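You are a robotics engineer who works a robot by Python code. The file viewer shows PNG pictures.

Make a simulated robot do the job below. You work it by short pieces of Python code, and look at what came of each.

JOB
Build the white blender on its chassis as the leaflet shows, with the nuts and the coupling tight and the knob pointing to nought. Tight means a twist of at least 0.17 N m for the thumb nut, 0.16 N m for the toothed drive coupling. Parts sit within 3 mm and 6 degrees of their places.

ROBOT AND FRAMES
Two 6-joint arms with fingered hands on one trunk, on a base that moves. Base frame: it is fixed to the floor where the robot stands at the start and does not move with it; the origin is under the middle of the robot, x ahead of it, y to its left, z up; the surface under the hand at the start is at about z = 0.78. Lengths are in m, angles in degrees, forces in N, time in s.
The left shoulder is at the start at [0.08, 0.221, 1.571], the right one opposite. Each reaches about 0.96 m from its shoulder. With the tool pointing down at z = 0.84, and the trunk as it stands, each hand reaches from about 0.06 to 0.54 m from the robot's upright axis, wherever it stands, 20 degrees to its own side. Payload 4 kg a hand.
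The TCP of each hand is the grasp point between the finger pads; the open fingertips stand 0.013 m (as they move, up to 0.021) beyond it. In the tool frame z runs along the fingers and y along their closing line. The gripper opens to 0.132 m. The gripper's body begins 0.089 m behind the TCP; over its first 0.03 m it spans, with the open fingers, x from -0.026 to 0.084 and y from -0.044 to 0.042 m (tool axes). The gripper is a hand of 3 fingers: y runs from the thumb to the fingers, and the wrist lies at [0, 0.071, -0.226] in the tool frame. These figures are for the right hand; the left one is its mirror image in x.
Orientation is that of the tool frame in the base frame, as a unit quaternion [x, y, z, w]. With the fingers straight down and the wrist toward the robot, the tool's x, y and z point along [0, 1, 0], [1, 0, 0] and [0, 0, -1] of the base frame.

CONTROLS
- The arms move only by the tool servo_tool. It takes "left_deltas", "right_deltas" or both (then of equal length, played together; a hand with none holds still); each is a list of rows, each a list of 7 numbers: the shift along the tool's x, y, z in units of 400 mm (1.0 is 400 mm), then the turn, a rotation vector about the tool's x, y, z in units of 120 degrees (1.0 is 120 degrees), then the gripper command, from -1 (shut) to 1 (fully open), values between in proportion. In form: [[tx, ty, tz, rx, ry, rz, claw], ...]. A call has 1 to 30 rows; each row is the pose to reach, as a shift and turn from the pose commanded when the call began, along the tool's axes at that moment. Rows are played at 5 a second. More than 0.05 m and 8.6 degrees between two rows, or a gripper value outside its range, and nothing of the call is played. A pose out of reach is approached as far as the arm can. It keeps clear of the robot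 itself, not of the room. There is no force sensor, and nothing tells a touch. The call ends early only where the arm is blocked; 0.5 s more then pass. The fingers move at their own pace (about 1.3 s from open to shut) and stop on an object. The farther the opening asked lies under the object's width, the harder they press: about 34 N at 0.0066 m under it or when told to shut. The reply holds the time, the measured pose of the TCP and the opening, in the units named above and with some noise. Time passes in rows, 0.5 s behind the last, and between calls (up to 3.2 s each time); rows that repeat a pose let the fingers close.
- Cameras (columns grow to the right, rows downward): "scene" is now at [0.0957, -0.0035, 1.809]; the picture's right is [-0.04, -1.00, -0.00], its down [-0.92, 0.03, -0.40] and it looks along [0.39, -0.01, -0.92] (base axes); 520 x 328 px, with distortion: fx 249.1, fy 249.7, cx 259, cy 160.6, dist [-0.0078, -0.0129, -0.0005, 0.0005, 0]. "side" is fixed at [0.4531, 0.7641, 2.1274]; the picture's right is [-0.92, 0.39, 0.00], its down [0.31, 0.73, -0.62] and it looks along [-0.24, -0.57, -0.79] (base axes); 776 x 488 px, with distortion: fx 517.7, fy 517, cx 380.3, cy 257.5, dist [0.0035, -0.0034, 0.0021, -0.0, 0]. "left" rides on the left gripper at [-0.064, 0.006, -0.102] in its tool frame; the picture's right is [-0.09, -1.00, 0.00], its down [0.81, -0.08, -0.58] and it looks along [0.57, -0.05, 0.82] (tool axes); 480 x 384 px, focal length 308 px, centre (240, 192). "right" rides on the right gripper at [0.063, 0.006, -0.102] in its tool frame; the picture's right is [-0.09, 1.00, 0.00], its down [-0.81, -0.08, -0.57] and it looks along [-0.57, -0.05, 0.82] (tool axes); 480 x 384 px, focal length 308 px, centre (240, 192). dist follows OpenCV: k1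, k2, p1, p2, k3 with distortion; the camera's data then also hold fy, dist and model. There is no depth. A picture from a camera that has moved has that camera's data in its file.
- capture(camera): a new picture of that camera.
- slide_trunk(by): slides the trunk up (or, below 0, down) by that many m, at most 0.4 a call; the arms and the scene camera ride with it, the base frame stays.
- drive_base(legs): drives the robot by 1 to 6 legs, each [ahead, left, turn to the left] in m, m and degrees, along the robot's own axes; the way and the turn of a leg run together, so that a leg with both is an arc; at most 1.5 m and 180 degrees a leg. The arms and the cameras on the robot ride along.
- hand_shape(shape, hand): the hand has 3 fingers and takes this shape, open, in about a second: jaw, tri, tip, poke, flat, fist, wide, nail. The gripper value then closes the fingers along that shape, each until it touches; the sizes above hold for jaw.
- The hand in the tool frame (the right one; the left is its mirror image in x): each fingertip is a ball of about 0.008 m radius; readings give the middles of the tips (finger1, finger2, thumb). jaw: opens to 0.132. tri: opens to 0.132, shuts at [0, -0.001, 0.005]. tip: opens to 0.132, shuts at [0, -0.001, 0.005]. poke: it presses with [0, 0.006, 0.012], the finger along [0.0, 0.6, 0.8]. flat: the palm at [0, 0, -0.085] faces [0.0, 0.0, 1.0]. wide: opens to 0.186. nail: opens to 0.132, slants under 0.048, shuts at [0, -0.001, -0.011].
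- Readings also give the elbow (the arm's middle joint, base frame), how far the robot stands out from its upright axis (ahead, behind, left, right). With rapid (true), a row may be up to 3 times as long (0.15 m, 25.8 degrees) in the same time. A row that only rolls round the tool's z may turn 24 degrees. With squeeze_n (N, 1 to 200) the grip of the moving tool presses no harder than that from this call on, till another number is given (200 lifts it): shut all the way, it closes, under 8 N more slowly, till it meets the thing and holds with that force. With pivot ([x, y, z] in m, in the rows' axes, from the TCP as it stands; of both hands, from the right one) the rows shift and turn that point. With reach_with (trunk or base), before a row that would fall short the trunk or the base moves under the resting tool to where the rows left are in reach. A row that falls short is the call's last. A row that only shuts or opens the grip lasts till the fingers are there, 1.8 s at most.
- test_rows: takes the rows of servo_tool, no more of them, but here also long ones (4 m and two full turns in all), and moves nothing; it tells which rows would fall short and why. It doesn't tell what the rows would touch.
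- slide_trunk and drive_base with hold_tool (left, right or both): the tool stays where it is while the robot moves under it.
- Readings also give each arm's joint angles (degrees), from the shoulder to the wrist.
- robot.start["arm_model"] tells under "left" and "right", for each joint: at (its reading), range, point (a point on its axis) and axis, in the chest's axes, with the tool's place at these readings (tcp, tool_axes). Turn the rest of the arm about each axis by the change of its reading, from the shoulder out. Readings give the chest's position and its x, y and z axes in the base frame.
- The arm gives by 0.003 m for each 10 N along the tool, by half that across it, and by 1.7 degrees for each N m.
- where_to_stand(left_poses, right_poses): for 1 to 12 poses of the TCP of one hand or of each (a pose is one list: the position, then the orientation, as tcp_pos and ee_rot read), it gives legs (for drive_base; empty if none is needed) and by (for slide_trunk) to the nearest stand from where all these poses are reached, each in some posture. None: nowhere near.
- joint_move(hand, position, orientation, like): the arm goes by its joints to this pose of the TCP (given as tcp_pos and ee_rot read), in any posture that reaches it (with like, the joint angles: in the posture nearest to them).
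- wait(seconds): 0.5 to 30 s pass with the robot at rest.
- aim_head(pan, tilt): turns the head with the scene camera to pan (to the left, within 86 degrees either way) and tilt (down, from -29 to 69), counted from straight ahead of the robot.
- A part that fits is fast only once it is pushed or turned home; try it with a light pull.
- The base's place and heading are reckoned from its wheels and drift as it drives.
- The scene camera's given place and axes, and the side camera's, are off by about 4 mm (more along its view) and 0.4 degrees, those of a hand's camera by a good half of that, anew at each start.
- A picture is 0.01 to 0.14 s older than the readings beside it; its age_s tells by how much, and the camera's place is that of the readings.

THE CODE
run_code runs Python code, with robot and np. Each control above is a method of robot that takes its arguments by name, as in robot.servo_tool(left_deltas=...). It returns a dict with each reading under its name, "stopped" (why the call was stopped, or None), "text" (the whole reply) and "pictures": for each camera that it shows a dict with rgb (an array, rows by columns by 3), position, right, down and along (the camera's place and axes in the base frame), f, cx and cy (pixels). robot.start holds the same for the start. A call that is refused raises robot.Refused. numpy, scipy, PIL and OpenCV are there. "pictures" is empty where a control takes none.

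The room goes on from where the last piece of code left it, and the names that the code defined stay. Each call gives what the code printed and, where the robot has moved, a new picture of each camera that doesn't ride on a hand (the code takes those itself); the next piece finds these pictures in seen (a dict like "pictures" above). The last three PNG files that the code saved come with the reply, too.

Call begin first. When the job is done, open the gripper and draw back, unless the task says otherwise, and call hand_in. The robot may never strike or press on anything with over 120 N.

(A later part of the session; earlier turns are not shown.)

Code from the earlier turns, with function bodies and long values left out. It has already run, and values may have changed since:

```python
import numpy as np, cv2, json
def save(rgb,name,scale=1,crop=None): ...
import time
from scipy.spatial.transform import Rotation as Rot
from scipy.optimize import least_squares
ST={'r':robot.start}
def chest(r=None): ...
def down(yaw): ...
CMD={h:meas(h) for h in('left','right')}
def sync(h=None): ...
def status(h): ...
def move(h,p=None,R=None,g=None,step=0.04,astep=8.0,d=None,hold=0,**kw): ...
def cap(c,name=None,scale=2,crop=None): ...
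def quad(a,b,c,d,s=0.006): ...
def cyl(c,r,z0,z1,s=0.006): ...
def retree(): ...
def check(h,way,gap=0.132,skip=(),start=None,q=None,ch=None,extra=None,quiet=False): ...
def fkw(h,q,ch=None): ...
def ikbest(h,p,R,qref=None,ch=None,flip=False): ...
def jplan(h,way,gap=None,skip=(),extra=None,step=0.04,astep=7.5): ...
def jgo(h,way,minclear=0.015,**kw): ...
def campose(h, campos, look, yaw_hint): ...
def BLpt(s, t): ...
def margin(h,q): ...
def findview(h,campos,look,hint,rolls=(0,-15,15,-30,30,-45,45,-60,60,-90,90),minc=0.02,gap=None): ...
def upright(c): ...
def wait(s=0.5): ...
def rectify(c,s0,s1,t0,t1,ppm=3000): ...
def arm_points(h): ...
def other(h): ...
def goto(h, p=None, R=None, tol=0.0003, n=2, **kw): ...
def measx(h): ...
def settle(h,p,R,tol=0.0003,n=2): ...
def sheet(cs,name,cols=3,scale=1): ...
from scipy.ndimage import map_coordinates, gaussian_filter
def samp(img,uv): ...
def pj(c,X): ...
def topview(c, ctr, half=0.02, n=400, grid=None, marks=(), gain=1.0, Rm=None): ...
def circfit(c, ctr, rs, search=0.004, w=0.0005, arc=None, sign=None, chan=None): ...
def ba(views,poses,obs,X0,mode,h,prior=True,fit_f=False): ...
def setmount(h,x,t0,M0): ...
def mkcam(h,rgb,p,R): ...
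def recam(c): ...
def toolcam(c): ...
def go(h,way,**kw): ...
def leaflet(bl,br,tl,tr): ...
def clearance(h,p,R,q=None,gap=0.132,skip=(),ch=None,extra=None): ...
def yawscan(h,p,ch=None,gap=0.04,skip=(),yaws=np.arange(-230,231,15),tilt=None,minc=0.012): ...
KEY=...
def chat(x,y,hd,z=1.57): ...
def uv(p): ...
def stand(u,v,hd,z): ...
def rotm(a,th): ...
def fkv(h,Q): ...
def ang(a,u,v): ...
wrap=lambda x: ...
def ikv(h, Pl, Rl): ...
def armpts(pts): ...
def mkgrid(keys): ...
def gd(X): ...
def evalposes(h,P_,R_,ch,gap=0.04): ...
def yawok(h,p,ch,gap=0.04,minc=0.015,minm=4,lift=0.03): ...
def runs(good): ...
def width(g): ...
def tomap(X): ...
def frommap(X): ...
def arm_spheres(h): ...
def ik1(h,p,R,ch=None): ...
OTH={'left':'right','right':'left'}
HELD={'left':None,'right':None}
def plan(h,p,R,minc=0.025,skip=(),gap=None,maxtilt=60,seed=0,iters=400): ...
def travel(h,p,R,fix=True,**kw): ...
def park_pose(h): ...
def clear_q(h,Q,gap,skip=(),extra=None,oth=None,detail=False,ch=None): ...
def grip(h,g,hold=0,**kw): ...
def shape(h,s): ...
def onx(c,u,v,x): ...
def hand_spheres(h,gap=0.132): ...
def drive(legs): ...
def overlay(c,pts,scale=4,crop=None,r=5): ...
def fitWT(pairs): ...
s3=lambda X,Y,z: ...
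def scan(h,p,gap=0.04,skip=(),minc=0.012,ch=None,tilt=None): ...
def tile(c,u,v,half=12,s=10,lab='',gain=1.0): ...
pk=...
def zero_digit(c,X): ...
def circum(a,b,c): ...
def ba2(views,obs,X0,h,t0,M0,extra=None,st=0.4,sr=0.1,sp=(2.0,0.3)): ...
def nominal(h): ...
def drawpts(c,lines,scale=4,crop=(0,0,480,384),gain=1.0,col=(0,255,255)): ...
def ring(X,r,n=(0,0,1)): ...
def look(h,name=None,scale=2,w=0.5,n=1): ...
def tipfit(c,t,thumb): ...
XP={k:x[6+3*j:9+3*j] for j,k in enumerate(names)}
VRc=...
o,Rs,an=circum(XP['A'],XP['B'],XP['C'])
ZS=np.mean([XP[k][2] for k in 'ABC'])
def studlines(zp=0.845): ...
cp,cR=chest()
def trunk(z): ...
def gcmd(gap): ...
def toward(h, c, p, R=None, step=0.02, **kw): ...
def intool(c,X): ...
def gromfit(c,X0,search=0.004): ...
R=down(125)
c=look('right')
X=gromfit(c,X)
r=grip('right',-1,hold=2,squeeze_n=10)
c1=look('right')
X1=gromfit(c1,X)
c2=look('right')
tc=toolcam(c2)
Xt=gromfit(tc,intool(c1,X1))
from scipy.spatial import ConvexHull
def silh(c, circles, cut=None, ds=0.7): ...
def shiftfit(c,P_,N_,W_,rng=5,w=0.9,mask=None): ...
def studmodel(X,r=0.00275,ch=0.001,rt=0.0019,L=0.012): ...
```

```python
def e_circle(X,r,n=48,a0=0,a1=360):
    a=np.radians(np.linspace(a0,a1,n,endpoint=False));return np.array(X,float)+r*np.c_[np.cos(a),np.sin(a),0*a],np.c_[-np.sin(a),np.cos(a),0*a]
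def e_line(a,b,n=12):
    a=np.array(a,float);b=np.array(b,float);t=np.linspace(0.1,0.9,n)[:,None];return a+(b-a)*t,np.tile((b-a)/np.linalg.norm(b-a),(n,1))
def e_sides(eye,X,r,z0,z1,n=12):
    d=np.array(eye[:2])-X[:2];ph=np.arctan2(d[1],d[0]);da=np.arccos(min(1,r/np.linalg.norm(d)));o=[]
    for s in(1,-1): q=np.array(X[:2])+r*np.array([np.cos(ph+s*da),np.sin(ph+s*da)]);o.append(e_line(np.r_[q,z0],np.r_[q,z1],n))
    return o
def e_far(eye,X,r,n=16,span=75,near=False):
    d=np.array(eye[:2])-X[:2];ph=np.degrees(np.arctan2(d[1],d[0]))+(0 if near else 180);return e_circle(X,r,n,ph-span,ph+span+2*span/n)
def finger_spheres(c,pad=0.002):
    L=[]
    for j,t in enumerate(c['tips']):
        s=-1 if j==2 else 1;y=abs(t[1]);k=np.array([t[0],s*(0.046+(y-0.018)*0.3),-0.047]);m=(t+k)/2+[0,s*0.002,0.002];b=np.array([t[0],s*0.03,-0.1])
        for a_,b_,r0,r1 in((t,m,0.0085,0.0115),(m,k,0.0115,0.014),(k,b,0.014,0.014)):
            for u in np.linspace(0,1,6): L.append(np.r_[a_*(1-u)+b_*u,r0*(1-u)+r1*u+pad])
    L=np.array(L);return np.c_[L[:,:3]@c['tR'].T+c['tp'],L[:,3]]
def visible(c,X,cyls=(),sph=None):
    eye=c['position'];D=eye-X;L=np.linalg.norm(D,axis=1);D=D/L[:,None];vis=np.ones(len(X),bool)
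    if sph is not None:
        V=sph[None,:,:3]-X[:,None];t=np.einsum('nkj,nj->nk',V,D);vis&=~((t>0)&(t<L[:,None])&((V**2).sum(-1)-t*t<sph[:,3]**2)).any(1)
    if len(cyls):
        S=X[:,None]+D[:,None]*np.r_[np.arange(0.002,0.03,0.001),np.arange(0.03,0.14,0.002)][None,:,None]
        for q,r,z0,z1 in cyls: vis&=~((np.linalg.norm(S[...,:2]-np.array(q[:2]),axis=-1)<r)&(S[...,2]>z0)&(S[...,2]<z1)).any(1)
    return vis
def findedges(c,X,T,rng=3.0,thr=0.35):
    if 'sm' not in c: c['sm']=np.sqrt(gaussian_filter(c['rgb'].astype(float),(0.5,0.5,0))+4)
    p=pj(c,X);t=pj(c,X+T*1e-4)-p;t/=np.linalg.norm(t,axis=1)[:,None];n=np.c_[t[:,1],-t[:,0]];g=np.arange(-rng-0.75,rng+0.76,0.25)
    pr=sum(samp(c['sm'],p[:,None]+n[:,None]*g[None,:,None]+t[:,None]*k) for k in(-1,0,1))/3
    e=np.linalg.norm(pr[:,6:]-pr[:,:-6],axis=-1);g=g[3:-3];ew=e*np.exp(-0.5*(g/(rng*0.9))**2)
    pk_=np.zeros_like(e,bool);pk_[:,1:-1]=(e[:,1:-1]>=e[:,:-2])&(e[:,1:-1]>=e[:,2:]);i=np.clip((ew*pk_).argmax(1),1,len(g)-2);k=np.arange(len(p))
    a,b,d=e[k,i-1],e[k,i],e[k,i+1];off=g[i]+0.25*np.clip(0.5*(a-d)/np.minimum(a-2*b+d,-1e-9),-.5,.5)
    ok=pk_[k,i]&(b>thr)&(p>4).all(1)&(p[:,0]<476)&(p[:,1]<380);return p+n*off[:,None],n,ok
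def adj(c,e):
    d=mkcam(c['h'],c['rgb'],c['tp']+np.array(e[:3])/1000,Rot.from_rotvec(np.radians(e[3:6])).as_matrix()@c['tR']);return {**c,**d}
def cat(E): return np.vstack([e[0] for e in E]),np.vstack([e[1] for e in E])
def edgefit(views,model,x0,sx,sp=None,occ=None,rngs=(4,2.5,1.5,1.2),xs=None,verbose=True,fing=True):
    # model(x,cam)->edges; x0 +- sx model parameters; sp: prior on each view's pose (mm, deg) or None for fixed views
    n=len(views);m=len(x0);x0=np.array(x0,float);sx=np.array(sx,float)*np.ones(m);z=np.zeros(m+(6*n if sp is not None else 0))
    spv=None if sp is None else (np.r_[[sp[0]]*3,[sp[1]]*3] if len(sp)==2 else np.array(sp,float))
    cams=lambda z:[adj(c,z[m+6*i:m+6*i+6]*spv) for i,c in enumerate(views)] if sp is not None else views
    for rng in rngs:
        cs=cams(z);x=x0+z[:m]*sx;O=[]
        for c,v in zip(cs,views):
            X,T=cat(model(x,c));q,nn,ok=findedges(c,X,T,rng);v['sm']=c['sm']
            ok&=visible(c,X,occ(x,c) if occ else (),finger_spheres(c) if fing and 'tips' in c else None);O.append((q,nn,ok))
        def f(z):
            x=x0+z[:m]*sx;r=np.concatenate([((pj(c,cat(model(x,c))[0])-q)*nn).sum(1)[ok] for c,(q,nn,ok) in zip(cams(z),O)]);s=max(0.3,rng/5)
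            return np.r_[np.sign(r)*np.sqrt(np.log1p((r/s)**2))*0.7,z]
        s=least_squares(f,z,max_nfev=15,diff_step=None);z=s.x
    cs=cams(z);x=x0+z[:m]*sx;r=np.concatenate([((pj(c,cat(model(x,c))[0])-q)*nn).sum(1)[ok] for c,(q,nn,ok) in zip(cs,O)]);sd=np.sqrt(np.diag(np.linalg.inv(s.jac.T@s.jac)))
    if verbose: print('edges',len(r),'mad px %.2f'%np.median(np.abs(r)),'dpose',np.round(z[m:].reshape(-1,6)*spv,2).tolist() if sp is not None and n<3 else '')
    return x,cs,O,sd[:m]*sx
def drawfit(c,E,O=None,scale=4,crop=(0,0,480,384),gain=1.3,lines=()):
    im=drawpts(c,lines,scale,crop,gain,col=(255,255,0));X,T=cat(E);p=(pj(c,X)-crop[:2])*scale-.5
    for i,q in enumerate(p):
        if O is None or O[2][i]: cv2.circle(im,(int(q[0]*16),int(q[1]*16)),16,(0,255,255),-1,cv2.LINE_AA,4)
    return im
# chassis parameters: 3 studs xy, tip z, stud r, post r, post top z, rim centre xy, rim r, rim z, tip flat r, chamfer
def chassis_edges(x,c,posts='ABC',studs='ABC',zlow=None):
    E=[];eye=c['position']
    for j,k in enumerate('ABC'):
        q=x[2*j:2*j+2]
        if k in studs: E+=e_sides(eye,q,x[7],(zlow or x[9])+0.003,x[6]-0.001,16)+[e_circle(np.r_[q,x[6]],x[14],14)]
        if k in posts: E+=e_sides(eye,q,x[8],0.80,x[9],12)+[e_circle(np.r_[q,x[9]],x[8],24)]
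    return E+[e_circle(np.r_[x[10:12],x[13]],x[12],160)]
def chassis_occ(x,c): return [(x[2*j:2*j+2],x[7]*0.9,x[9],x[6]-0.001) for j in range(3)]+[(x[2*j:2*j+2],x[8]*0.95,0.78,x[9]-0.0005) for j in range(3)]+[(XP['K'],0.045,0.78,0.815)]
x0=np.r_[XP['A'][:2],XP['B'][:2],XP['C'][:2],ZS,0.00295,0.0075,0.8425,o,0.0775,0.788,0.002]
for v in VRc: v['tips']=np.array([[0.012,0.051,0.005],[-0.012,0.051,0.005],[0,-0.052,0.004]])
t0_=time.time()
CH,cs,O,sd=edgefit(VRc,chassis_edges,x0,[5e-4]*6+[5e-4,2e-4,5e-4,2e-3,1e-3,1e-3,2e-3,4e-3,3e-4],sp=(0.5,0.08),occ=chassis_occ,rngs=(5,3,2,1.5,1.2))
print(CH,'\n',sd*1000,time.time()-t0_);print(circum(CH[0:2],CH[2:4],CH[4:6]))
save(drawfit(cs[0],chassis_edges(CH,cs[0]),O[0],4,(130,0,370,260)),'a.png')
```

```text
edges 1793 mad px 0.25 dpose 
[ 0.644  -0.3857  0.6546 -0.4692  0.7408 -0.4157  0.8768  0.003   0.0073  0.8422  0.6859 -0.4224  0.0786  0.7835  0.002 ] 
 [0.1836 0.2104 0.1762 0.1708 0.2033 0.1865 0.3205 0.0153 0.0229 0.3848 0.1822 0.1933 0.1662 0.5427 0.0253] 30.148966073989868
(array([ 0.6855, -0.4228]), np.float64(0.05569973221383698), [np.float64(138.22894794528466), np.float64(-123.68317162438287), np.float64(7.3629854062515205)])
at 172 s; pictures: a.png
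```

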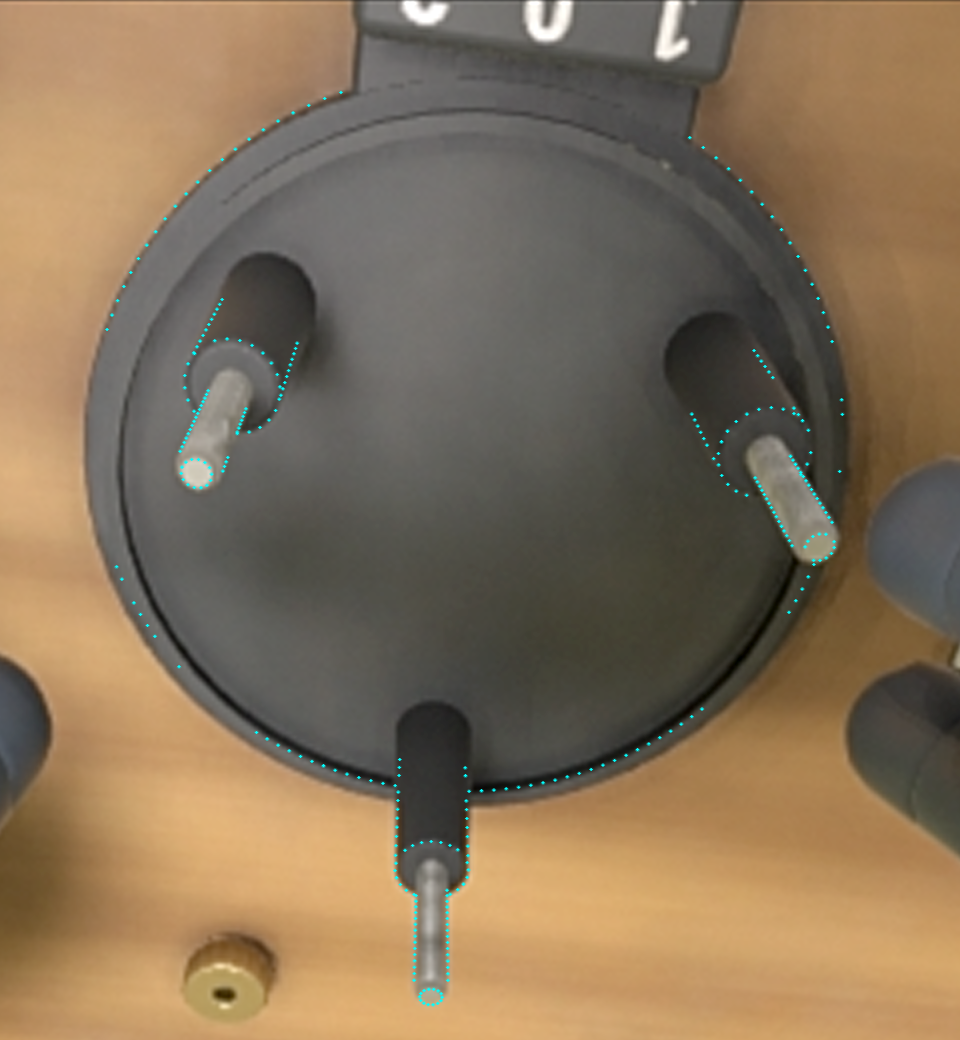

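```python
VRe=cs
rim,_,O,sd=edgefit(VRe,lambda x,c:[e_circle(np.r_[x[:2],x[3]],x[2],160)],[0.6855,-0.4228,0.0785,0.793],[5e-4,5e-4,2e-3,3e-3],occ=lambda x,c:chassis_occ(CH,c),rngs=(3,2,1.5,1.2));print(rim,sd)
x0=CH.copy();x0[10:14]=rim
CH,VRe,O,sd=edgefit(VRc,chassis_edges,x0,[5e-4]*6+[5e-4,2e-4,5e-4,2e-3,1e-3,1e-3,2e-3,4e-3,3e-4],sp=(0.5,0.08),occ=chassis_occ,rngs=(2,1.5,1.2));print(CH)
STUD={k:np.r_[CH[2*j:2*j+2],CH[6]] for j,k in enumerate('ABC')};ZP=CH[9]
GT=Xt.copy()
HELD['right']=np.array([[0,0.002,0.008,0.012]])
move('right',np.r_[CMD['right'][0][:2]-[0.02,0.02],0.87],step=0.02,verbose=False)
R=down(155);travel('right',STUD['C']+[0,0,0.027]-R@(GT+[0,0,0.012]),R,fix=False,minc=0.02)
c=look('right');tc=toolcam(c);print(gromfit(tc,GT),ST['r']['right_finger_gap'])
def heldocc(c,T,r,hgt): X=c['tp']+c['tR']@T;return [(X,r+0.001,X[2]-hgt-0.001,X[2]+0.001)]
_,(c2,),O,_=edgefit([c],lambda x,c:chassis_edges(CH,c),[],[],sp=(0.8,0.1),occ=lambda x,c:chassis_occ(CH,c)+heldocc(c,GT,0.0101,0.012))
Bc=c2['tp']+c2['tR']@(GT+[0,0,0.012]);print('grommet bottom - stud tip',(Bc-STUD['C'])*1000)
save(drawfit(c2,chassis_edges(CH,c2),O[0],3,(60,0,460,240)),'a.png')
```

```text
edges 662 mad px 0.25 dpose 
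[ 0.685  -0.423   0.0781  0.7923] [0.     0.     0.     0.0001]
edges 2019 mad px 0.18 dpose 
[ 0.644  -0.3857  0.6547 -0.4693  0.7408 -0.4157  0.8768  0.003   0.0073  0.8421  0.685  -0.423   0.0781  0.7921  0.002 ]
plan right: 5 rows, clear (0.02, 'chassis', (47, 32)) goal q [ -18.   -9.    0.  105.  -32.  -72. -125.] max tilt 5
[0.     0.0014 0.0024] 0.009
edges 195 mad px 0.16 dpose [[0.26, 1.05, -0.39, -0.06, 0.04, -0.12]]
grommet bottom - stud tip [ 1.2789 -1.7914 28.9676]
at 175 s; pictures: scene, side, a.png
```

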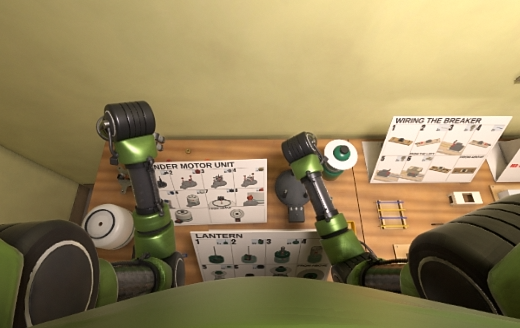

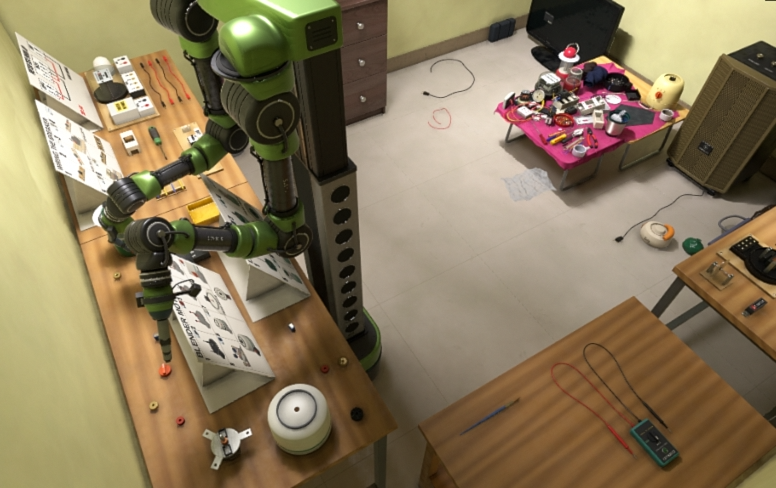

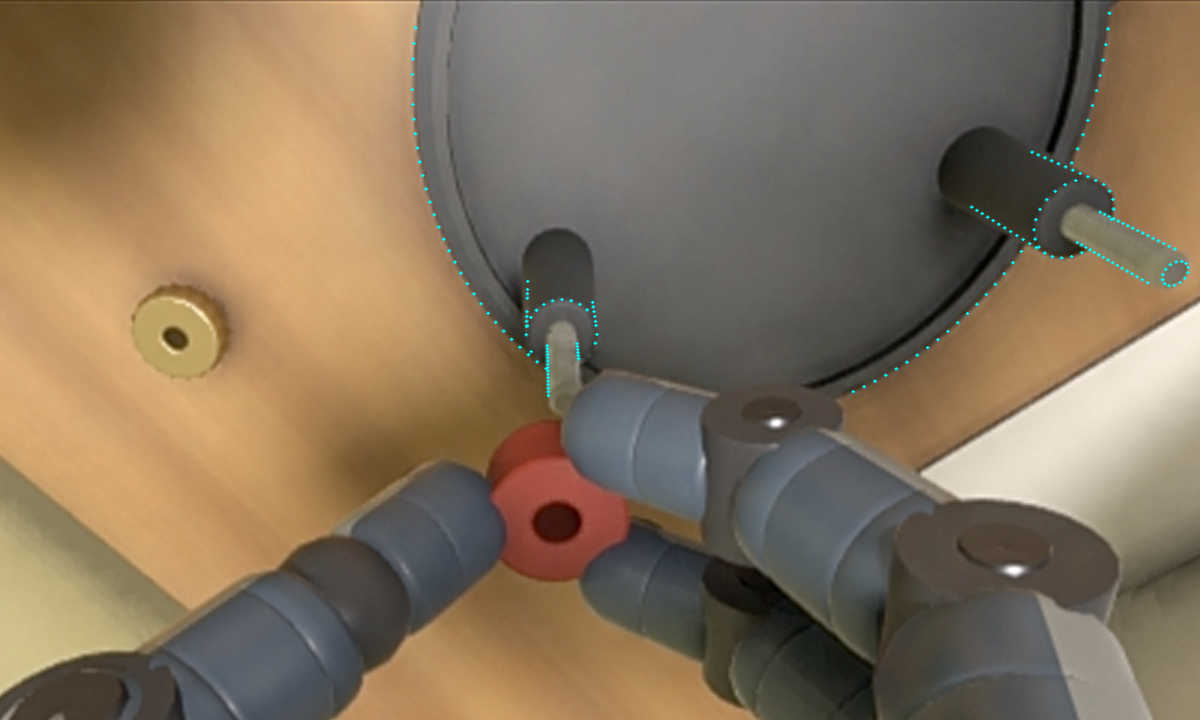

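```python
def tiltm(a,b): return Rot.from_rotvec(np.radians([a,b,0])).as_matrix()
def disc_edges(x,c,r,rh,hgt,rb=None):
    # held disc in the tool frame (z along the fingers): x = top centre (3), tilt about x and y (deg)
    Rm=tiltm(x[3],x[4]);eye=Rm.T@(c['position']-x[:3]);E=[e_circle((0,0,0),r,48),e_circle((0,0,0),rh,20),e_far(eye,np.array([0,0,hgt]),rb or r,24,80,near=True)]
    return [(X@Rm.T+x[:3],T@Rm.T) for X,T in E]
def toolview(c): return {**toolcam(c),'tips':c['tips']}
def heldfit(c,T0,r,rh,hgt,sz=0.0005,rb=None,pad=-0.0005,tilt0=(0,0),st=2):
    tc=toolview(c);sp_=finger_spheres(tc,pad)[[0,1,2,18,19,20,36,37,38]];tc2={k:v for k,v in tc.items() if k!='tips'}
    x=np.r_[T0,tilt0]
    def model(x,c):
        X,T=cat(disc_edges(x,c,r,rh,hgt,rb));return [(X[keep],T[keep])]
    keep=visible(tc,cat(disc_edges(x,tc,r,rh,hgt,rb))[0],(),sp_)
    x,_,O,sd=edgefit([tc2],model,x,[0.001,0.001,sz,st,st],rngs=(2.5,1.5,1.2),verbose=False)
    return x,drawfit(tc,model(x,tc),O[0],5,(190,105,310,225))
xg,im=heldfit(c,[0,0.0014,0.0024],0.0101,0.0033,0.012);print(xg*[1000,1000,1000,1,1])
def locate(c,held=None,model=None,occ=None,rngs=(4,2.5,1.5,1.2),sp=(0.8,0.1)):
    model=model or (lambda x,c:chassis_edges(CH,c));occ=occ or (lambda c:chassis_occ(CH,c))
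    _,(c2,),O,_=edgefit([c],model,[],[],sp=sp,occ=lambda x,c:occ(c)+(heldocc(c,*held) if held else []),rngs=rngs);c2['O']=O[0];return c2
def servo_down(h,target,Pt,gaps,held,R,**kw):
    # bring tool point Pt over target, to each of the heights in gaps
    c2=locate(look(h),held,**kw)
    for g in gaps:
        toward(h,c2,np.array(target)+[0,0,g]-R@Pt,R,step=0.005);c2=locate(look(h),held,**kw)
        print('gap',g,'offset mm',np.round((c2['tp']+c2['tR']@Pt-target)*1000,2),'tilt',np.round(np.degrees(Rot.from_matrix(c2['tR']@R.T).as_rotvec()),2))
    return c2
GB=xg[:3]+tiltm(*xg[3:])@[0,0,0.012]
c2=servo_down('right',STUD['C'],GB,[0.018,0.010,0.005,0.002],(xg[:3],0.0101,0.012),R)
save(im,'b.png');save(drawfit(c2,chassis_edges(CH,c2),c2['O'],3,(60,0,460,240)),'a.png')
```

```text
[-0.0704  1.3999  2.2142  1.4095 -0.4959]
edges 198 mad px 0.16 dpose [[0.35, 1.12, -0.41, -0.06, 0.07, -0.12]]
edges 180 mad px 0.18 dpose [[-0.13, 1.14, -0.21, -0.1, 0.06, -0.1]]
gap 0.018 offset mm [ 1.16  0.08 16.32] tilt [-0.16 -0.11  0.19]
edges 177 mad px 0.17 dpose [[-0.7, 0.36, -0.52, -0.07, 0.04, -0.0]]
gap 0.01 offset mm [-0.53 -0.63 10.09] tilt [-0.19  0.04 -0.19]
edges 163 mad px 0.20 dpose [[0.67, 0.69, -0.1, -0.05, 0.04, -0.06]]
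gap 0.005 offset mm [0.86 0.97 5.22] tilt [ 0.29  0.09 -0.28]
edges 156 mad px 0.22 dpose [[-0.03, 0.64, -0.59, -0.04, 0.11, -0.04]]
gap 0.002 offset mm [-0.91  0.52  2.27] tilt [ 0.33 -0.33  0.19]
at 181 s; pictures: scene, side, b.png, a.png
```

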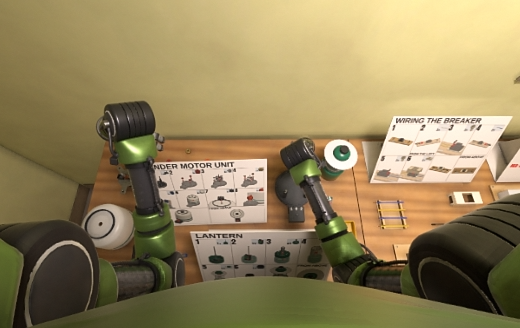

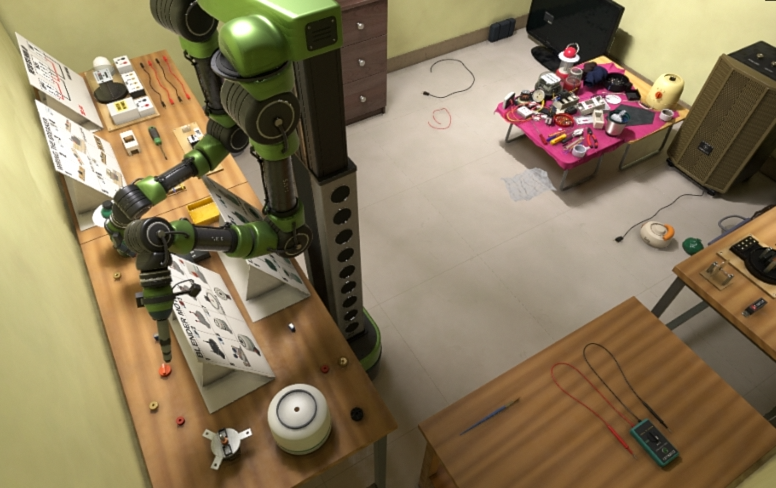

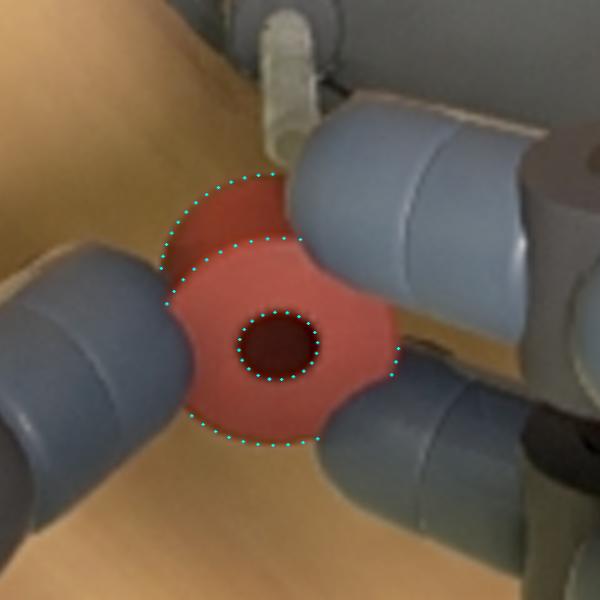

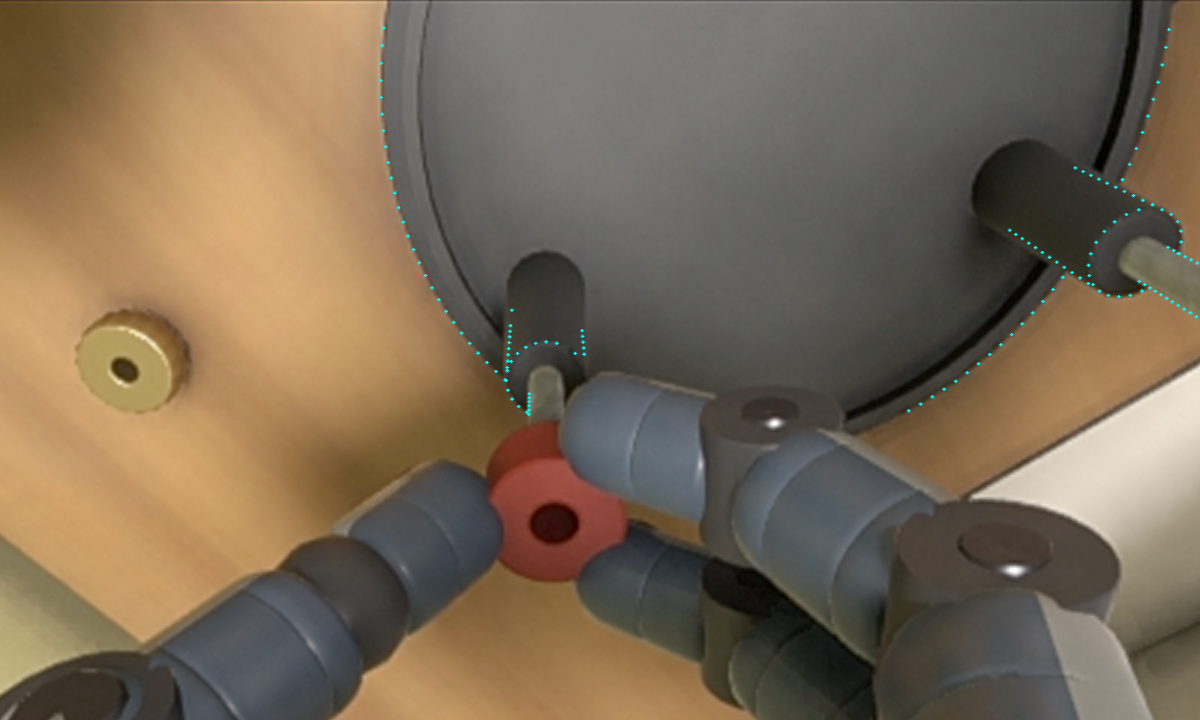

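```python
def offs(h,target,part,**kw):
    c=look(h);x,im=heldfit(c,part['T'],part['r'],part['rh'],part['hgt'],rb=part.get('rb'));B=x[:3]+tiltm(*x[3:])@[0,0,part['hgt']]
    c2=locate(c,(x[:3],part['r'],part['hgt']),**kw);c2['held']=x;c2['im']=im
    e=c2['tp']+c2['tR']@B-target;print('   offset mm',np.round(e*1000,2),'held',np.round(x*[1000,1000,1000,1,1],2),'gap',ST['r'][h+'_finger_gap']);return e,c2
GROM=dict(T=np.array([0,0.0012,0.0023]),r=0.0101,rh=0.0033,hgt=0.012)
e,c2=offs('right',STUD['C'],GROM)
for i in range(5):
    if np.linalg.norm(e[:2])<0.0003: break
    d=np.r_[-0.7*e[:2],0];print('move',np.round(d*1000,2));move('right',d=d,verbose=False);e,c2=offs('right',STUD['C'],GROM)
```

```text
edges 153 mad px 0.21 dpose [[-0.04, 0.65, -0.56, -0.04, 0.1, -0.05]]
   offset mm [-0.68  0.66  2.28] held [-0.2   1.    2.24  0.04 -0.8 ] gap 0.0095
move [ 0.48 -0.46  0.  ]
edges 155 mad px 0.18 dpose [[0.87, 1.38, -0.17, -0.05, 0.1, -0.05]]
   offset mm [ 0.29 -0.    1.72] held [-0.2   1.07  2.19  0.16 -0.63] gap 0.0096
at 183 s; pictures: scene, side
```

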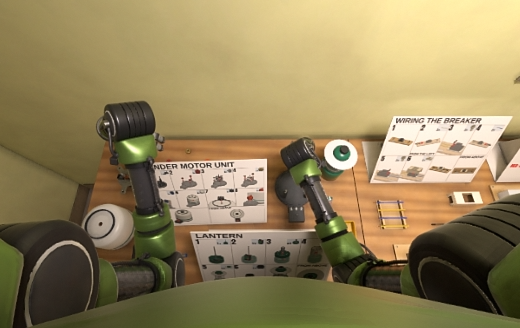

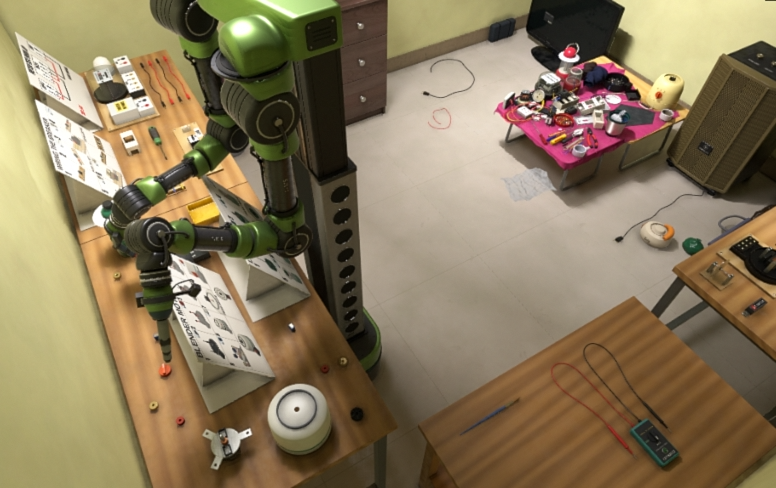

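```python
for i in range(4):
    move('right',d=(0,0,-0.002),step=0.001,verbose=False);e,c2=offs('right',STUD['C'],GROM)
    if abs(c2['held'][3])>4 or abs(c2['held'][4])>4 or c2['held'][2]<0.0012: print('shifted');break
save(c2['im'],'a.png')
```

```text
edges 149 mad px 0.17 dpose [[0.52, 1.04, -0.77, -0.08, 0.11, -0.03]]
   offset mm [-0.01  0.52 -1.39] held [-0.24  1.07  2.25  0.2  -0.74] gap 0.0096
edges 143 mad px 0.19 dpose [[-0.36, 0.8, 0.15, -0.07, 0.1, -0.03]]
   offset mm [ 0.86  0.8  -2.87] held [-0.22  1.07  2.2   0.14 -0.75] gap 0.0096
edges 140 mad px 0.17 dpose [[0.34, 1.07, -0.64, -0.08, 0.09, 0.0]]
   offset mm [ 0.56  1.22 -4.8 ] held [-0.22  1.06  2.23  0.2  -0.56] gap 0.0096
edges 140 mad px 0.15 dpose [[0.06, 0.26, -0.49, -0.03, 0.13, -0.07]]
   offset mm [ 0.43  0.4  -6.2 ] held [-0.23  1.06  2.21  0.09 -0.68] gap 0.0096
at 188 s; pictures: scene, side, a.png
```

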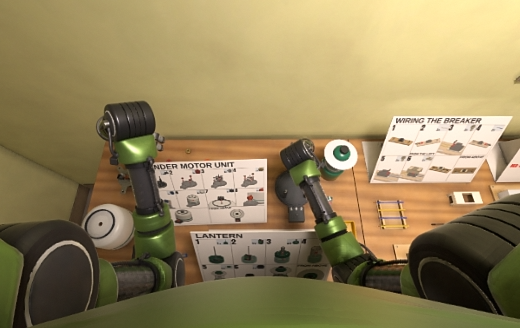

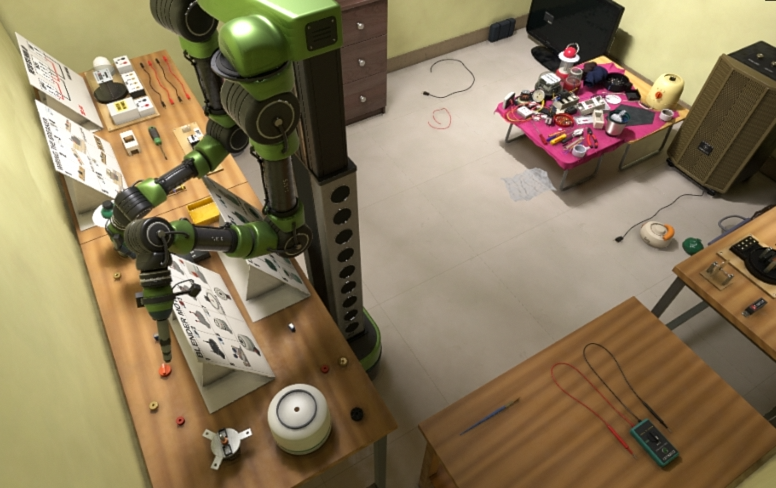

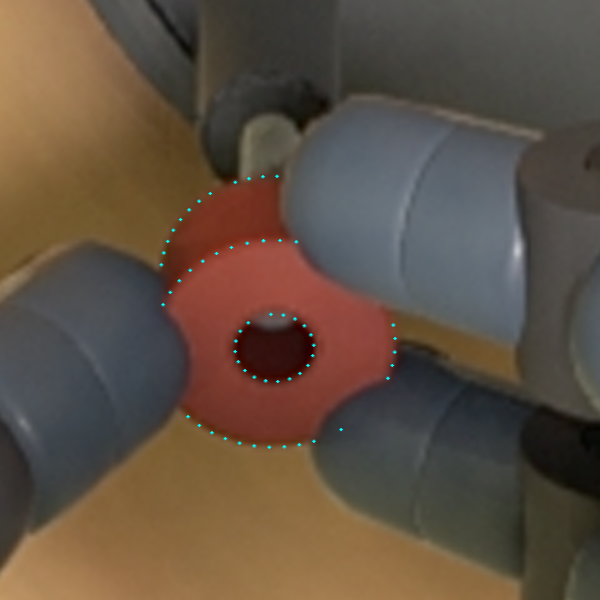

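```python
def slide_down(h,target,part,zs,e,gain=0.5,**kw):
    for z in zs:
        move(h,d=np.r_[-gain*np.clip(e[:2],-0.001,0.001),z-e[2]],step=0.002,verbose=False);e,c2=offs(h,target,part,**kw)
        if abs(c2['held'][3])>5 or abs(c2['held'][4])>5 or c2['held'][2]<part['T'][2]-0.0012: print('shifted');break
    return e,c2
e,c2=slide_down('right',STUD['C'],GROM,[-0.013,-0.020,-0.027,-0.032,-0.035],e)
save(drawfit(c2,chassis_edges(CH,c2),c2['O'],3,(60,0,460,240)),'a.png')
```

```text
edges 139 mad px 0.16 dpose [[0.32, 0.81, -0.78, -0.09, 0.13, -0.09]]
   offset mm [  0.12   0.28 -12.94] held [-0.21  1.03  2.17  0.02 -0.53] gap 0.0096
edges 119 mad px 0.20 dpose [[0.74, 1.35, -0.19, -0.09, 0.03, -0.06]]
   offset mm [  0.24  -0.3  -20.47] held [-0.36  1.02  2.06 -0.29 -0.36] gap 0.0096
edges 109 mad px 0.16 dpose [[0.01, 0.6, -0.14, -0.08, 0.03, 0.09]]
   offset mm [ -0.4   -0.   -26.62] held [-0.21  1.08  2.15  0.23 -0.65] gap 0.0096
edges 106 mad px 0.16 dpose [[0.5, 1.07, 0.64, -0.11, -0.01, 0.15]]
   offset mm [ -0.14  -0.06 -31.26] held [-0.25  1.39  2.32  0.37 -0.7 ] gap 0.0095
edges 99 mad px 0.16 dpose [[0.51, 1.1, -0.17, -0.1, 0.01, 0.1]]
   offset mm [  0.55   0.3  -34.41] held [-0.26  1.41  2.35  0.51 -0.94] gap 0.0095
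at 195 s; pictures: scene, side, a.png
```

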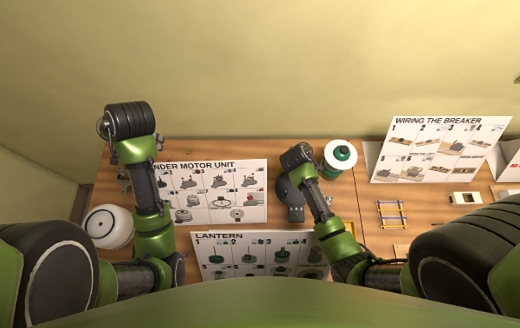

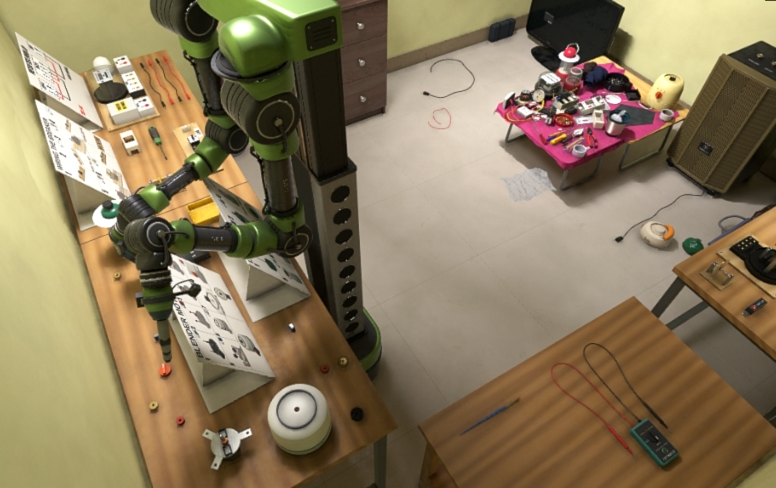

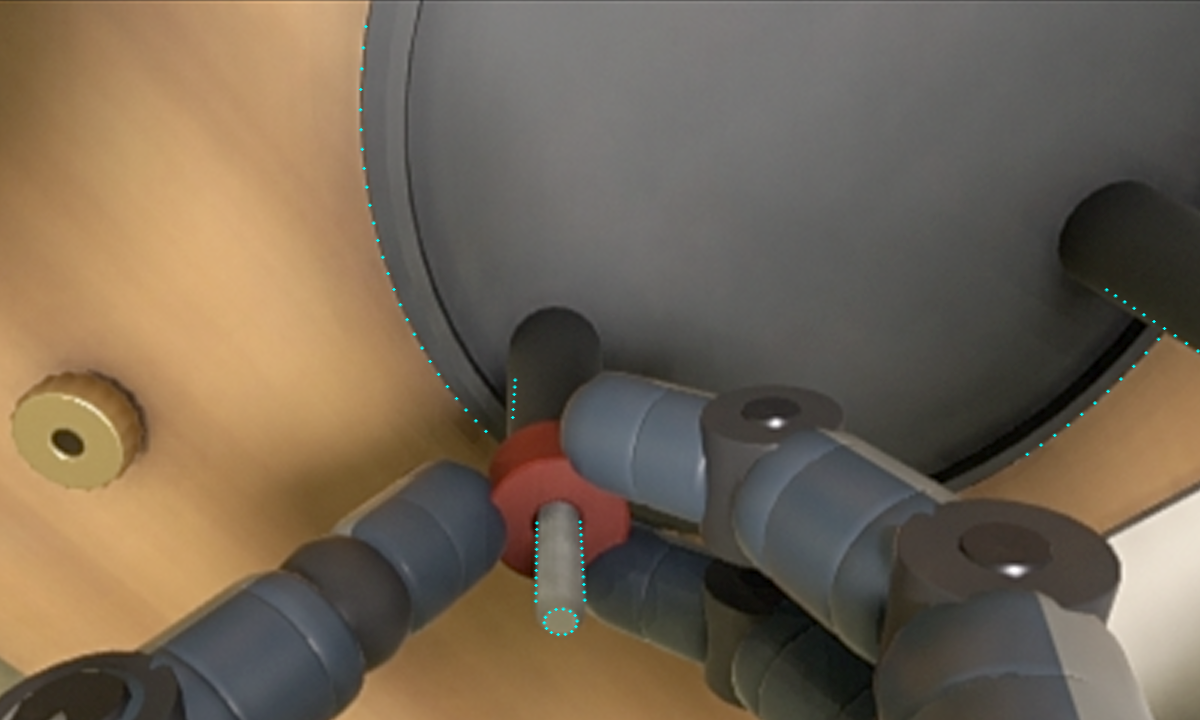

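```python
move('right',d=(0,0,-0.002),step=0.001,verbose=False);e,c2=offs('right',STUD['C'],GROM)
grip('right',gcmd(0.036));move('right',d=(0,0,0.06),step=0.012);HELD['right']=None
c2=locate(look('right'))
def gromlines(k,z0=None): z0=ZP if z0 is None else z0;return [ring(np.r_[STUD[k][:2],z0],0.0101),ring(np.r_[STUD[k][:2],z0+0.012],0.0101)]
save(drawfit(c2,chassis_edges(CH,c2),c2['O'],4,(140,0,460,200),lines=gromlines('C')),'a.png')
```

```text
edges 103 mad px 0.15 dpose [[-0.36, 1.44, -0.3, -0.12, 0.02, 0.12]]
   offset mm [  0.38   0.67 -35.2 ] held [-0.42  1.13  2.07 -0.81 -0.17] gap 0.0096
right t=198.9 p=[ 0.7407 -0.4164  0.9155] yaw=155.2 err_mm=[ 1.6 -0.7  2.6] rot_err=[ 0.  -0.1  0.2] gap=0.0364 q=[-18.4, -9.7, 0.0, 105.5, -32.2, -71.0, -124.0]
edges 198 mad px 0.13 dpose [[-0.22, 0.8, 0.12, -0.07, 0.05, 0.06]]
at 199 s; pictures: scene, side, a.png
```

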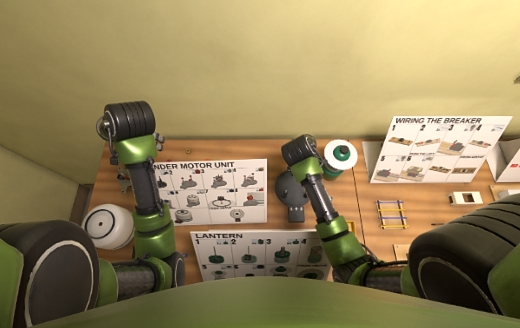

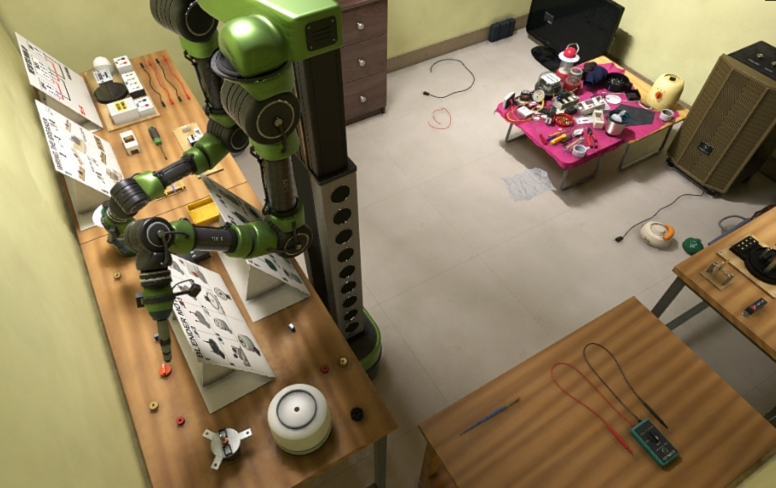

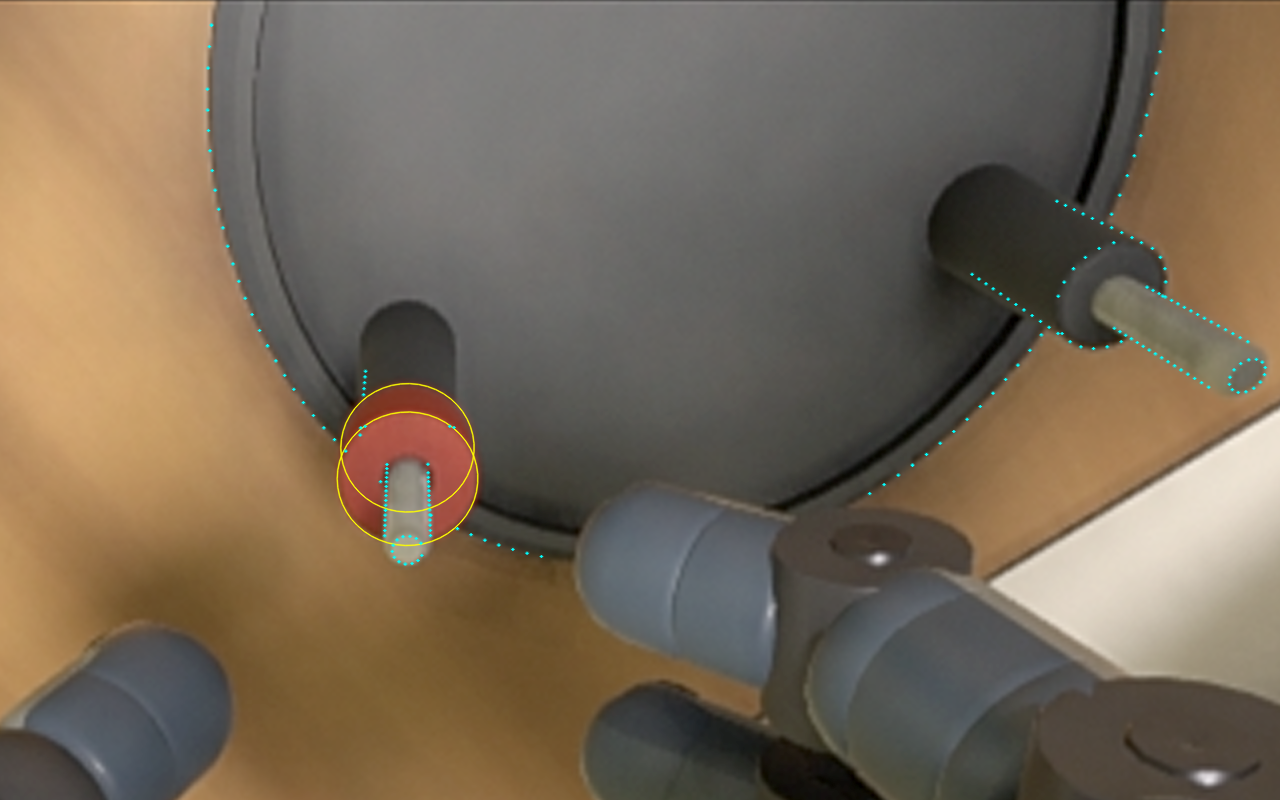

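```python
GON=['C']
def ch_model(x,c):
    E=[];eye=c['position']
    for j,k in enumerate('ABC'):
        q=CH[2*j:2*j+2];z0=ZP+(0.012 if k in GON else 0)
        E+=e_sides(eye,q,CH[7],z0+0.003,CH[6]-0.001,16)+[e_circle(np.r_[q,CH[6]],CH[14],14)]
        E+=[e_circle(np.r_[q,ZP+0.012],0.0101,24)] if k in GON else [e_circle(np.r_[q,ZP],CH[8],24)]
    return E+[e_circle(np.r_[CH[10:12],CH[13]],CH[12],160)]
def ch_occ(c): return chassis_occ(CH,c)+[(STUD[k],0.0098,ZP,ZP+0.0115) for k in GON]
LK=dict(model=ch_model,occ=ch_occ)
RREST=(frommap((0.62,-0.72,0.97)),down(150))
travel('right',*RREST,fix=False)
PARTS={k:frommap(KEY[k]) for k in('g1','g2','n1','n2','b1','b2','knob','motor','shell','coup')}
cp,cR=chest()
for z in(1.57,1.55,1.52,1.50):
    ch=(np.r_[cp[:2],z],cR);print(z)
    for k in('g1','g2','n1','n2','b1','b2','knob','motor'): print('   ',k,scan('left',PARTS[k],0.04,('table',k),0.012,ch),end='')
    print()
    for k in 'ABC': print('   ',k,scan('left',np.r_[STUD[k][:2],0.856],0.04,('table','chassis'),0.012,ch),scan('left',np.r_[STUD[k][:2],0.91],0.04,('table','chassis'),0.012,ch))
```

```text
Traceback (most recent call last):
  File "code58", line 13, in <module>
    travel('right',*RREST,fix=False)
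    ~~~~~~^^^^^^^^^^^^^^^^^^^^^^^^^^
  File "code27", line 72, in travel
    sync(h);poses=plan(h,p,R,**kw)
                  ~~~~^^^^^^^^^^^^
  File "code27", line 35, in plan
    if cb<0.004: raise RuntimeError(f'goal not clear {clear_q(h,qb[None],gap,skip,ex,oth,True)}')
                 ^^^^^^^^^^^^^^^^^^^^^^^^^^^^^^^^^^^^^^^^^^^^^^^^^^^^^^^^^^^^^^^^^^^^^^^^^^^^^^^^
RuntimeError: goal not clear (-0.014, 'column', (0, 32))
at 199 s; pictures: none, as the robot has not moved
```

```python
RREST=park_pose('right')
travel('right',*RREST,fix=False)
PARTS={k:frommap(KEY[k]) for k in('g1','g2','n1','n2','b1','b2','knob','motor','shell','coup')}
cp,cR=chest()
for z in(1.57,1.55,1.52,1.50):
    ch=(np.r_[cp[:2],z],cR);print(z)
    for k in('g1','g2','n1','n2','b1','b2','knob','motor'): print('   ',k,scan('left',PARTS[k],0.04,('table',k),0.012,ch),end='')
    print()
    for k in 'ABC': print('   ',k,scan('left',np.r_[STUD[k][:2],0.856],0.04,('table','chassis'),0.012,ch),scan('left',np.r_[STUD[k][:2],0.91],0.04,('table','chassis'),0.012,ch))
```

```text
plan right: 9 rows, clear (0.026, 'chassis', (0, 8)) goal q [   5.   -4.    0.  133.  -41.  -99. -118.] max tilt 15
1.57
    g1 [(-90, 100), (165, 260)]    g2 [(-70, -65)]    n1 [(-105, -85), (-75, 150)]    n2 [(-110, -100)]    b1 [(-130, -130), (120, 215)]    b2 [(50, 70)]    knob [(-70, -50), (60, 80)]    motor [(-35, -5), (100, 220)]
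    A [(-145, 10), (125, 130), (145, 145)] [(-170, -95), (5, 70)]
    B [(25, 125), (140, 240)] [(140, 485)]
    C [(60, 85), (150, 225)] [(20, 135), (150, 265)]
1.55
    g1 [(-85, 100), (165, 260)]    g2 [(-60, -50), (100, 100)]    n1 [(-105, -85), (-75, 150)]    n2 [(-95, -85)]    b1 [(-130, -130), (125, 215)]    b2 [(-40, -40), (20, 60)]    knob [(-55, -25), (40, 70)]    motor [(-30, 30), (60, 220)]
    A [(-145, 10), (125, 130), (145, 145)] [(-170, -100), (15, 70)]
    B [(5, 125), (140, 255)] [(-30, 120), (140, 295)]
    C [(45, 80), (150, 240)] [(0, 135), (150, 285)]
1.52
    g1 [(-85, -70), (-25, 55), (165, 260)]    g2 [(-40, -35), (70, 80)]    n1 [(-105, -85), (-75, 70), (135, 150)]    n2 []    b1 [(-130, -130), (125, 215)]    b2 [(-35, 35)]    knob [(-25, -25), (40, 40)]    motor [(-15, 220)]
    A [(-145, -85), (5, 10), (125, 130)] [(-170, -110), (25, 70)]
    B [(-35, 125), (140, 300)] [(5, 120), (140, 260)]
    C [(20, 75), (150, 265)] [(-5, 135), (155, 295)]
1.5
    g1 [(-85, -75), (-20, 40), (165, 260)]    g2 [(55, 60)]    n1 [(-105, -85), (-70, 55), (145, 150)]    n2 []    b1 [(-130, -130), (130, 215)]    b2 []    knob []    motor [(-10, 15), (75, 220)]
    A [(-145, -95)] [(-170, -115), (30, 70)]
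    B [(140, 485)] [(15, 120), (145, 250)]
    C [(5, 65), (150, 280)] [(15, 135), (155, 270)]
at 202 s; pictures: scene, side
```

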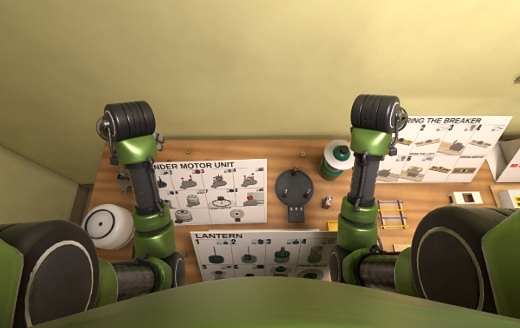

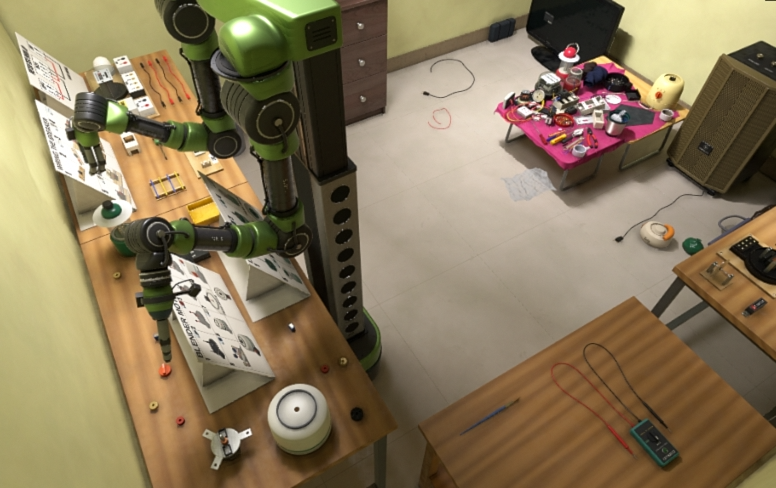

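```python
trunk(1.55)
def vcheck(h,xy,zs,R,gap=0.042,skip=('table',)):
    oth=arm_spheres(OTH[h]);out=[]
    for z in zs:
        q,m=ik1(h,np.r_[xy[:2],z],R);out.append((z,int(m),int(q[3]),clear_q(h,q[None],gap,skip,oth=oth,detail=True)))
    return out
for yaw in(-65,-60,-55,-50,95,100): print(yaw,vcheck('left',PARTS['g2'],(0.794,0.835,0.87),down(yaw)))
for yaw in(-100,-95,-90,-85): print(yaw,vcheck('left',PARTS['n2'],(0.794,0.835,0.87),down(yaw)))
```

```text
left 16.3 (0.051, 'fixed', (0, 0))
right 16.5 (0.093, 'column', (0, 32))
None [0.2791, -0.3295, 1.5474] [array([-1.8,  0.7, -1.4]), array([ 0.5, -1.3,  1.4])]
-65 [(0.794, 22, 37, (0.008, 'fixed', (0, 38))), (0.835, 34, 53, (0.019, 'fixed', (0, 38))), (0.87, 28, 63, (0.034, 'motor', (0, 19)))]
-60 [(0.794, 19, 34, (0.015, 'fixed', (0, 38))), (0.835, 32, 52, (0.023, 'fixed', (0, 38))), (0.87, 26, 62, (0.033, 'motor', (0, 19)))]
-55 [(0.794, 15, 30, (0.022, 'fixed', (0, 38))), (0.835, 29, 50, (0.027, 'motor', (0, 19))), (0.87, 23, 60, (0.032, 'motor', (0, 19)))]
-50 [(0.794, 10, 25, (0.027, 'fixed', (0, 28))), (0.835, 27, 47, (0.027, 'fixed', (0, 28))), (0.87, 21, 58, (0.027, 'fixed', (0, 28)))]
95 [(0.794, -99, 12, (0.029, 'fixed', (0, 38))), (0.835, 24, 44, (0.025, 'fixed', (0, 38))), (0.87, 17, 56, (0.034, 'motor', (0, 11)))]
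100 [(0.794, 6, 21, (0.016, 'fixed', (0, 38))), (0.835, 25, 46, (0.021, 'fixed', (0, 38))), (0.87, 19, 57, (0.032, 'motor', (0, 11)))]
-100 [(0.794, 22, 37, (0.009, 'fixed', (0, 38))), (0.835, 39, 54, (0.02, 'fixed', (0, 38))), (0.87, 45, 64, (0.038, 'fixed', (0, 25)))]
-95 [(0.794, 19, 34, (0.016, 'fixed', (0, 38))), (0.835, 37, 52, (0.024, 'fixed', (0, 38))), (0.87, 42, 62, (0.034, 'fixed', (0, 27)))]
-90 [(0.794, 16, 31, (0.024, 'fixed', (0, 37))), (0.835, 35, 50, (0.028, 'fixed', (0, 28))), (0.87, 39, 61, (0.028, 'fixed', (0, 28)))]
-85 [(0.794, 11, 26, (0.021, 'fixed', (0, 28))), (0.835, 33, 48, (0.021, 'fixed', (0, 28))), (0.87, 36, 59, (0.021, 'fixed', (0, 28)))]
at 203 s; pictures: scene, side
```

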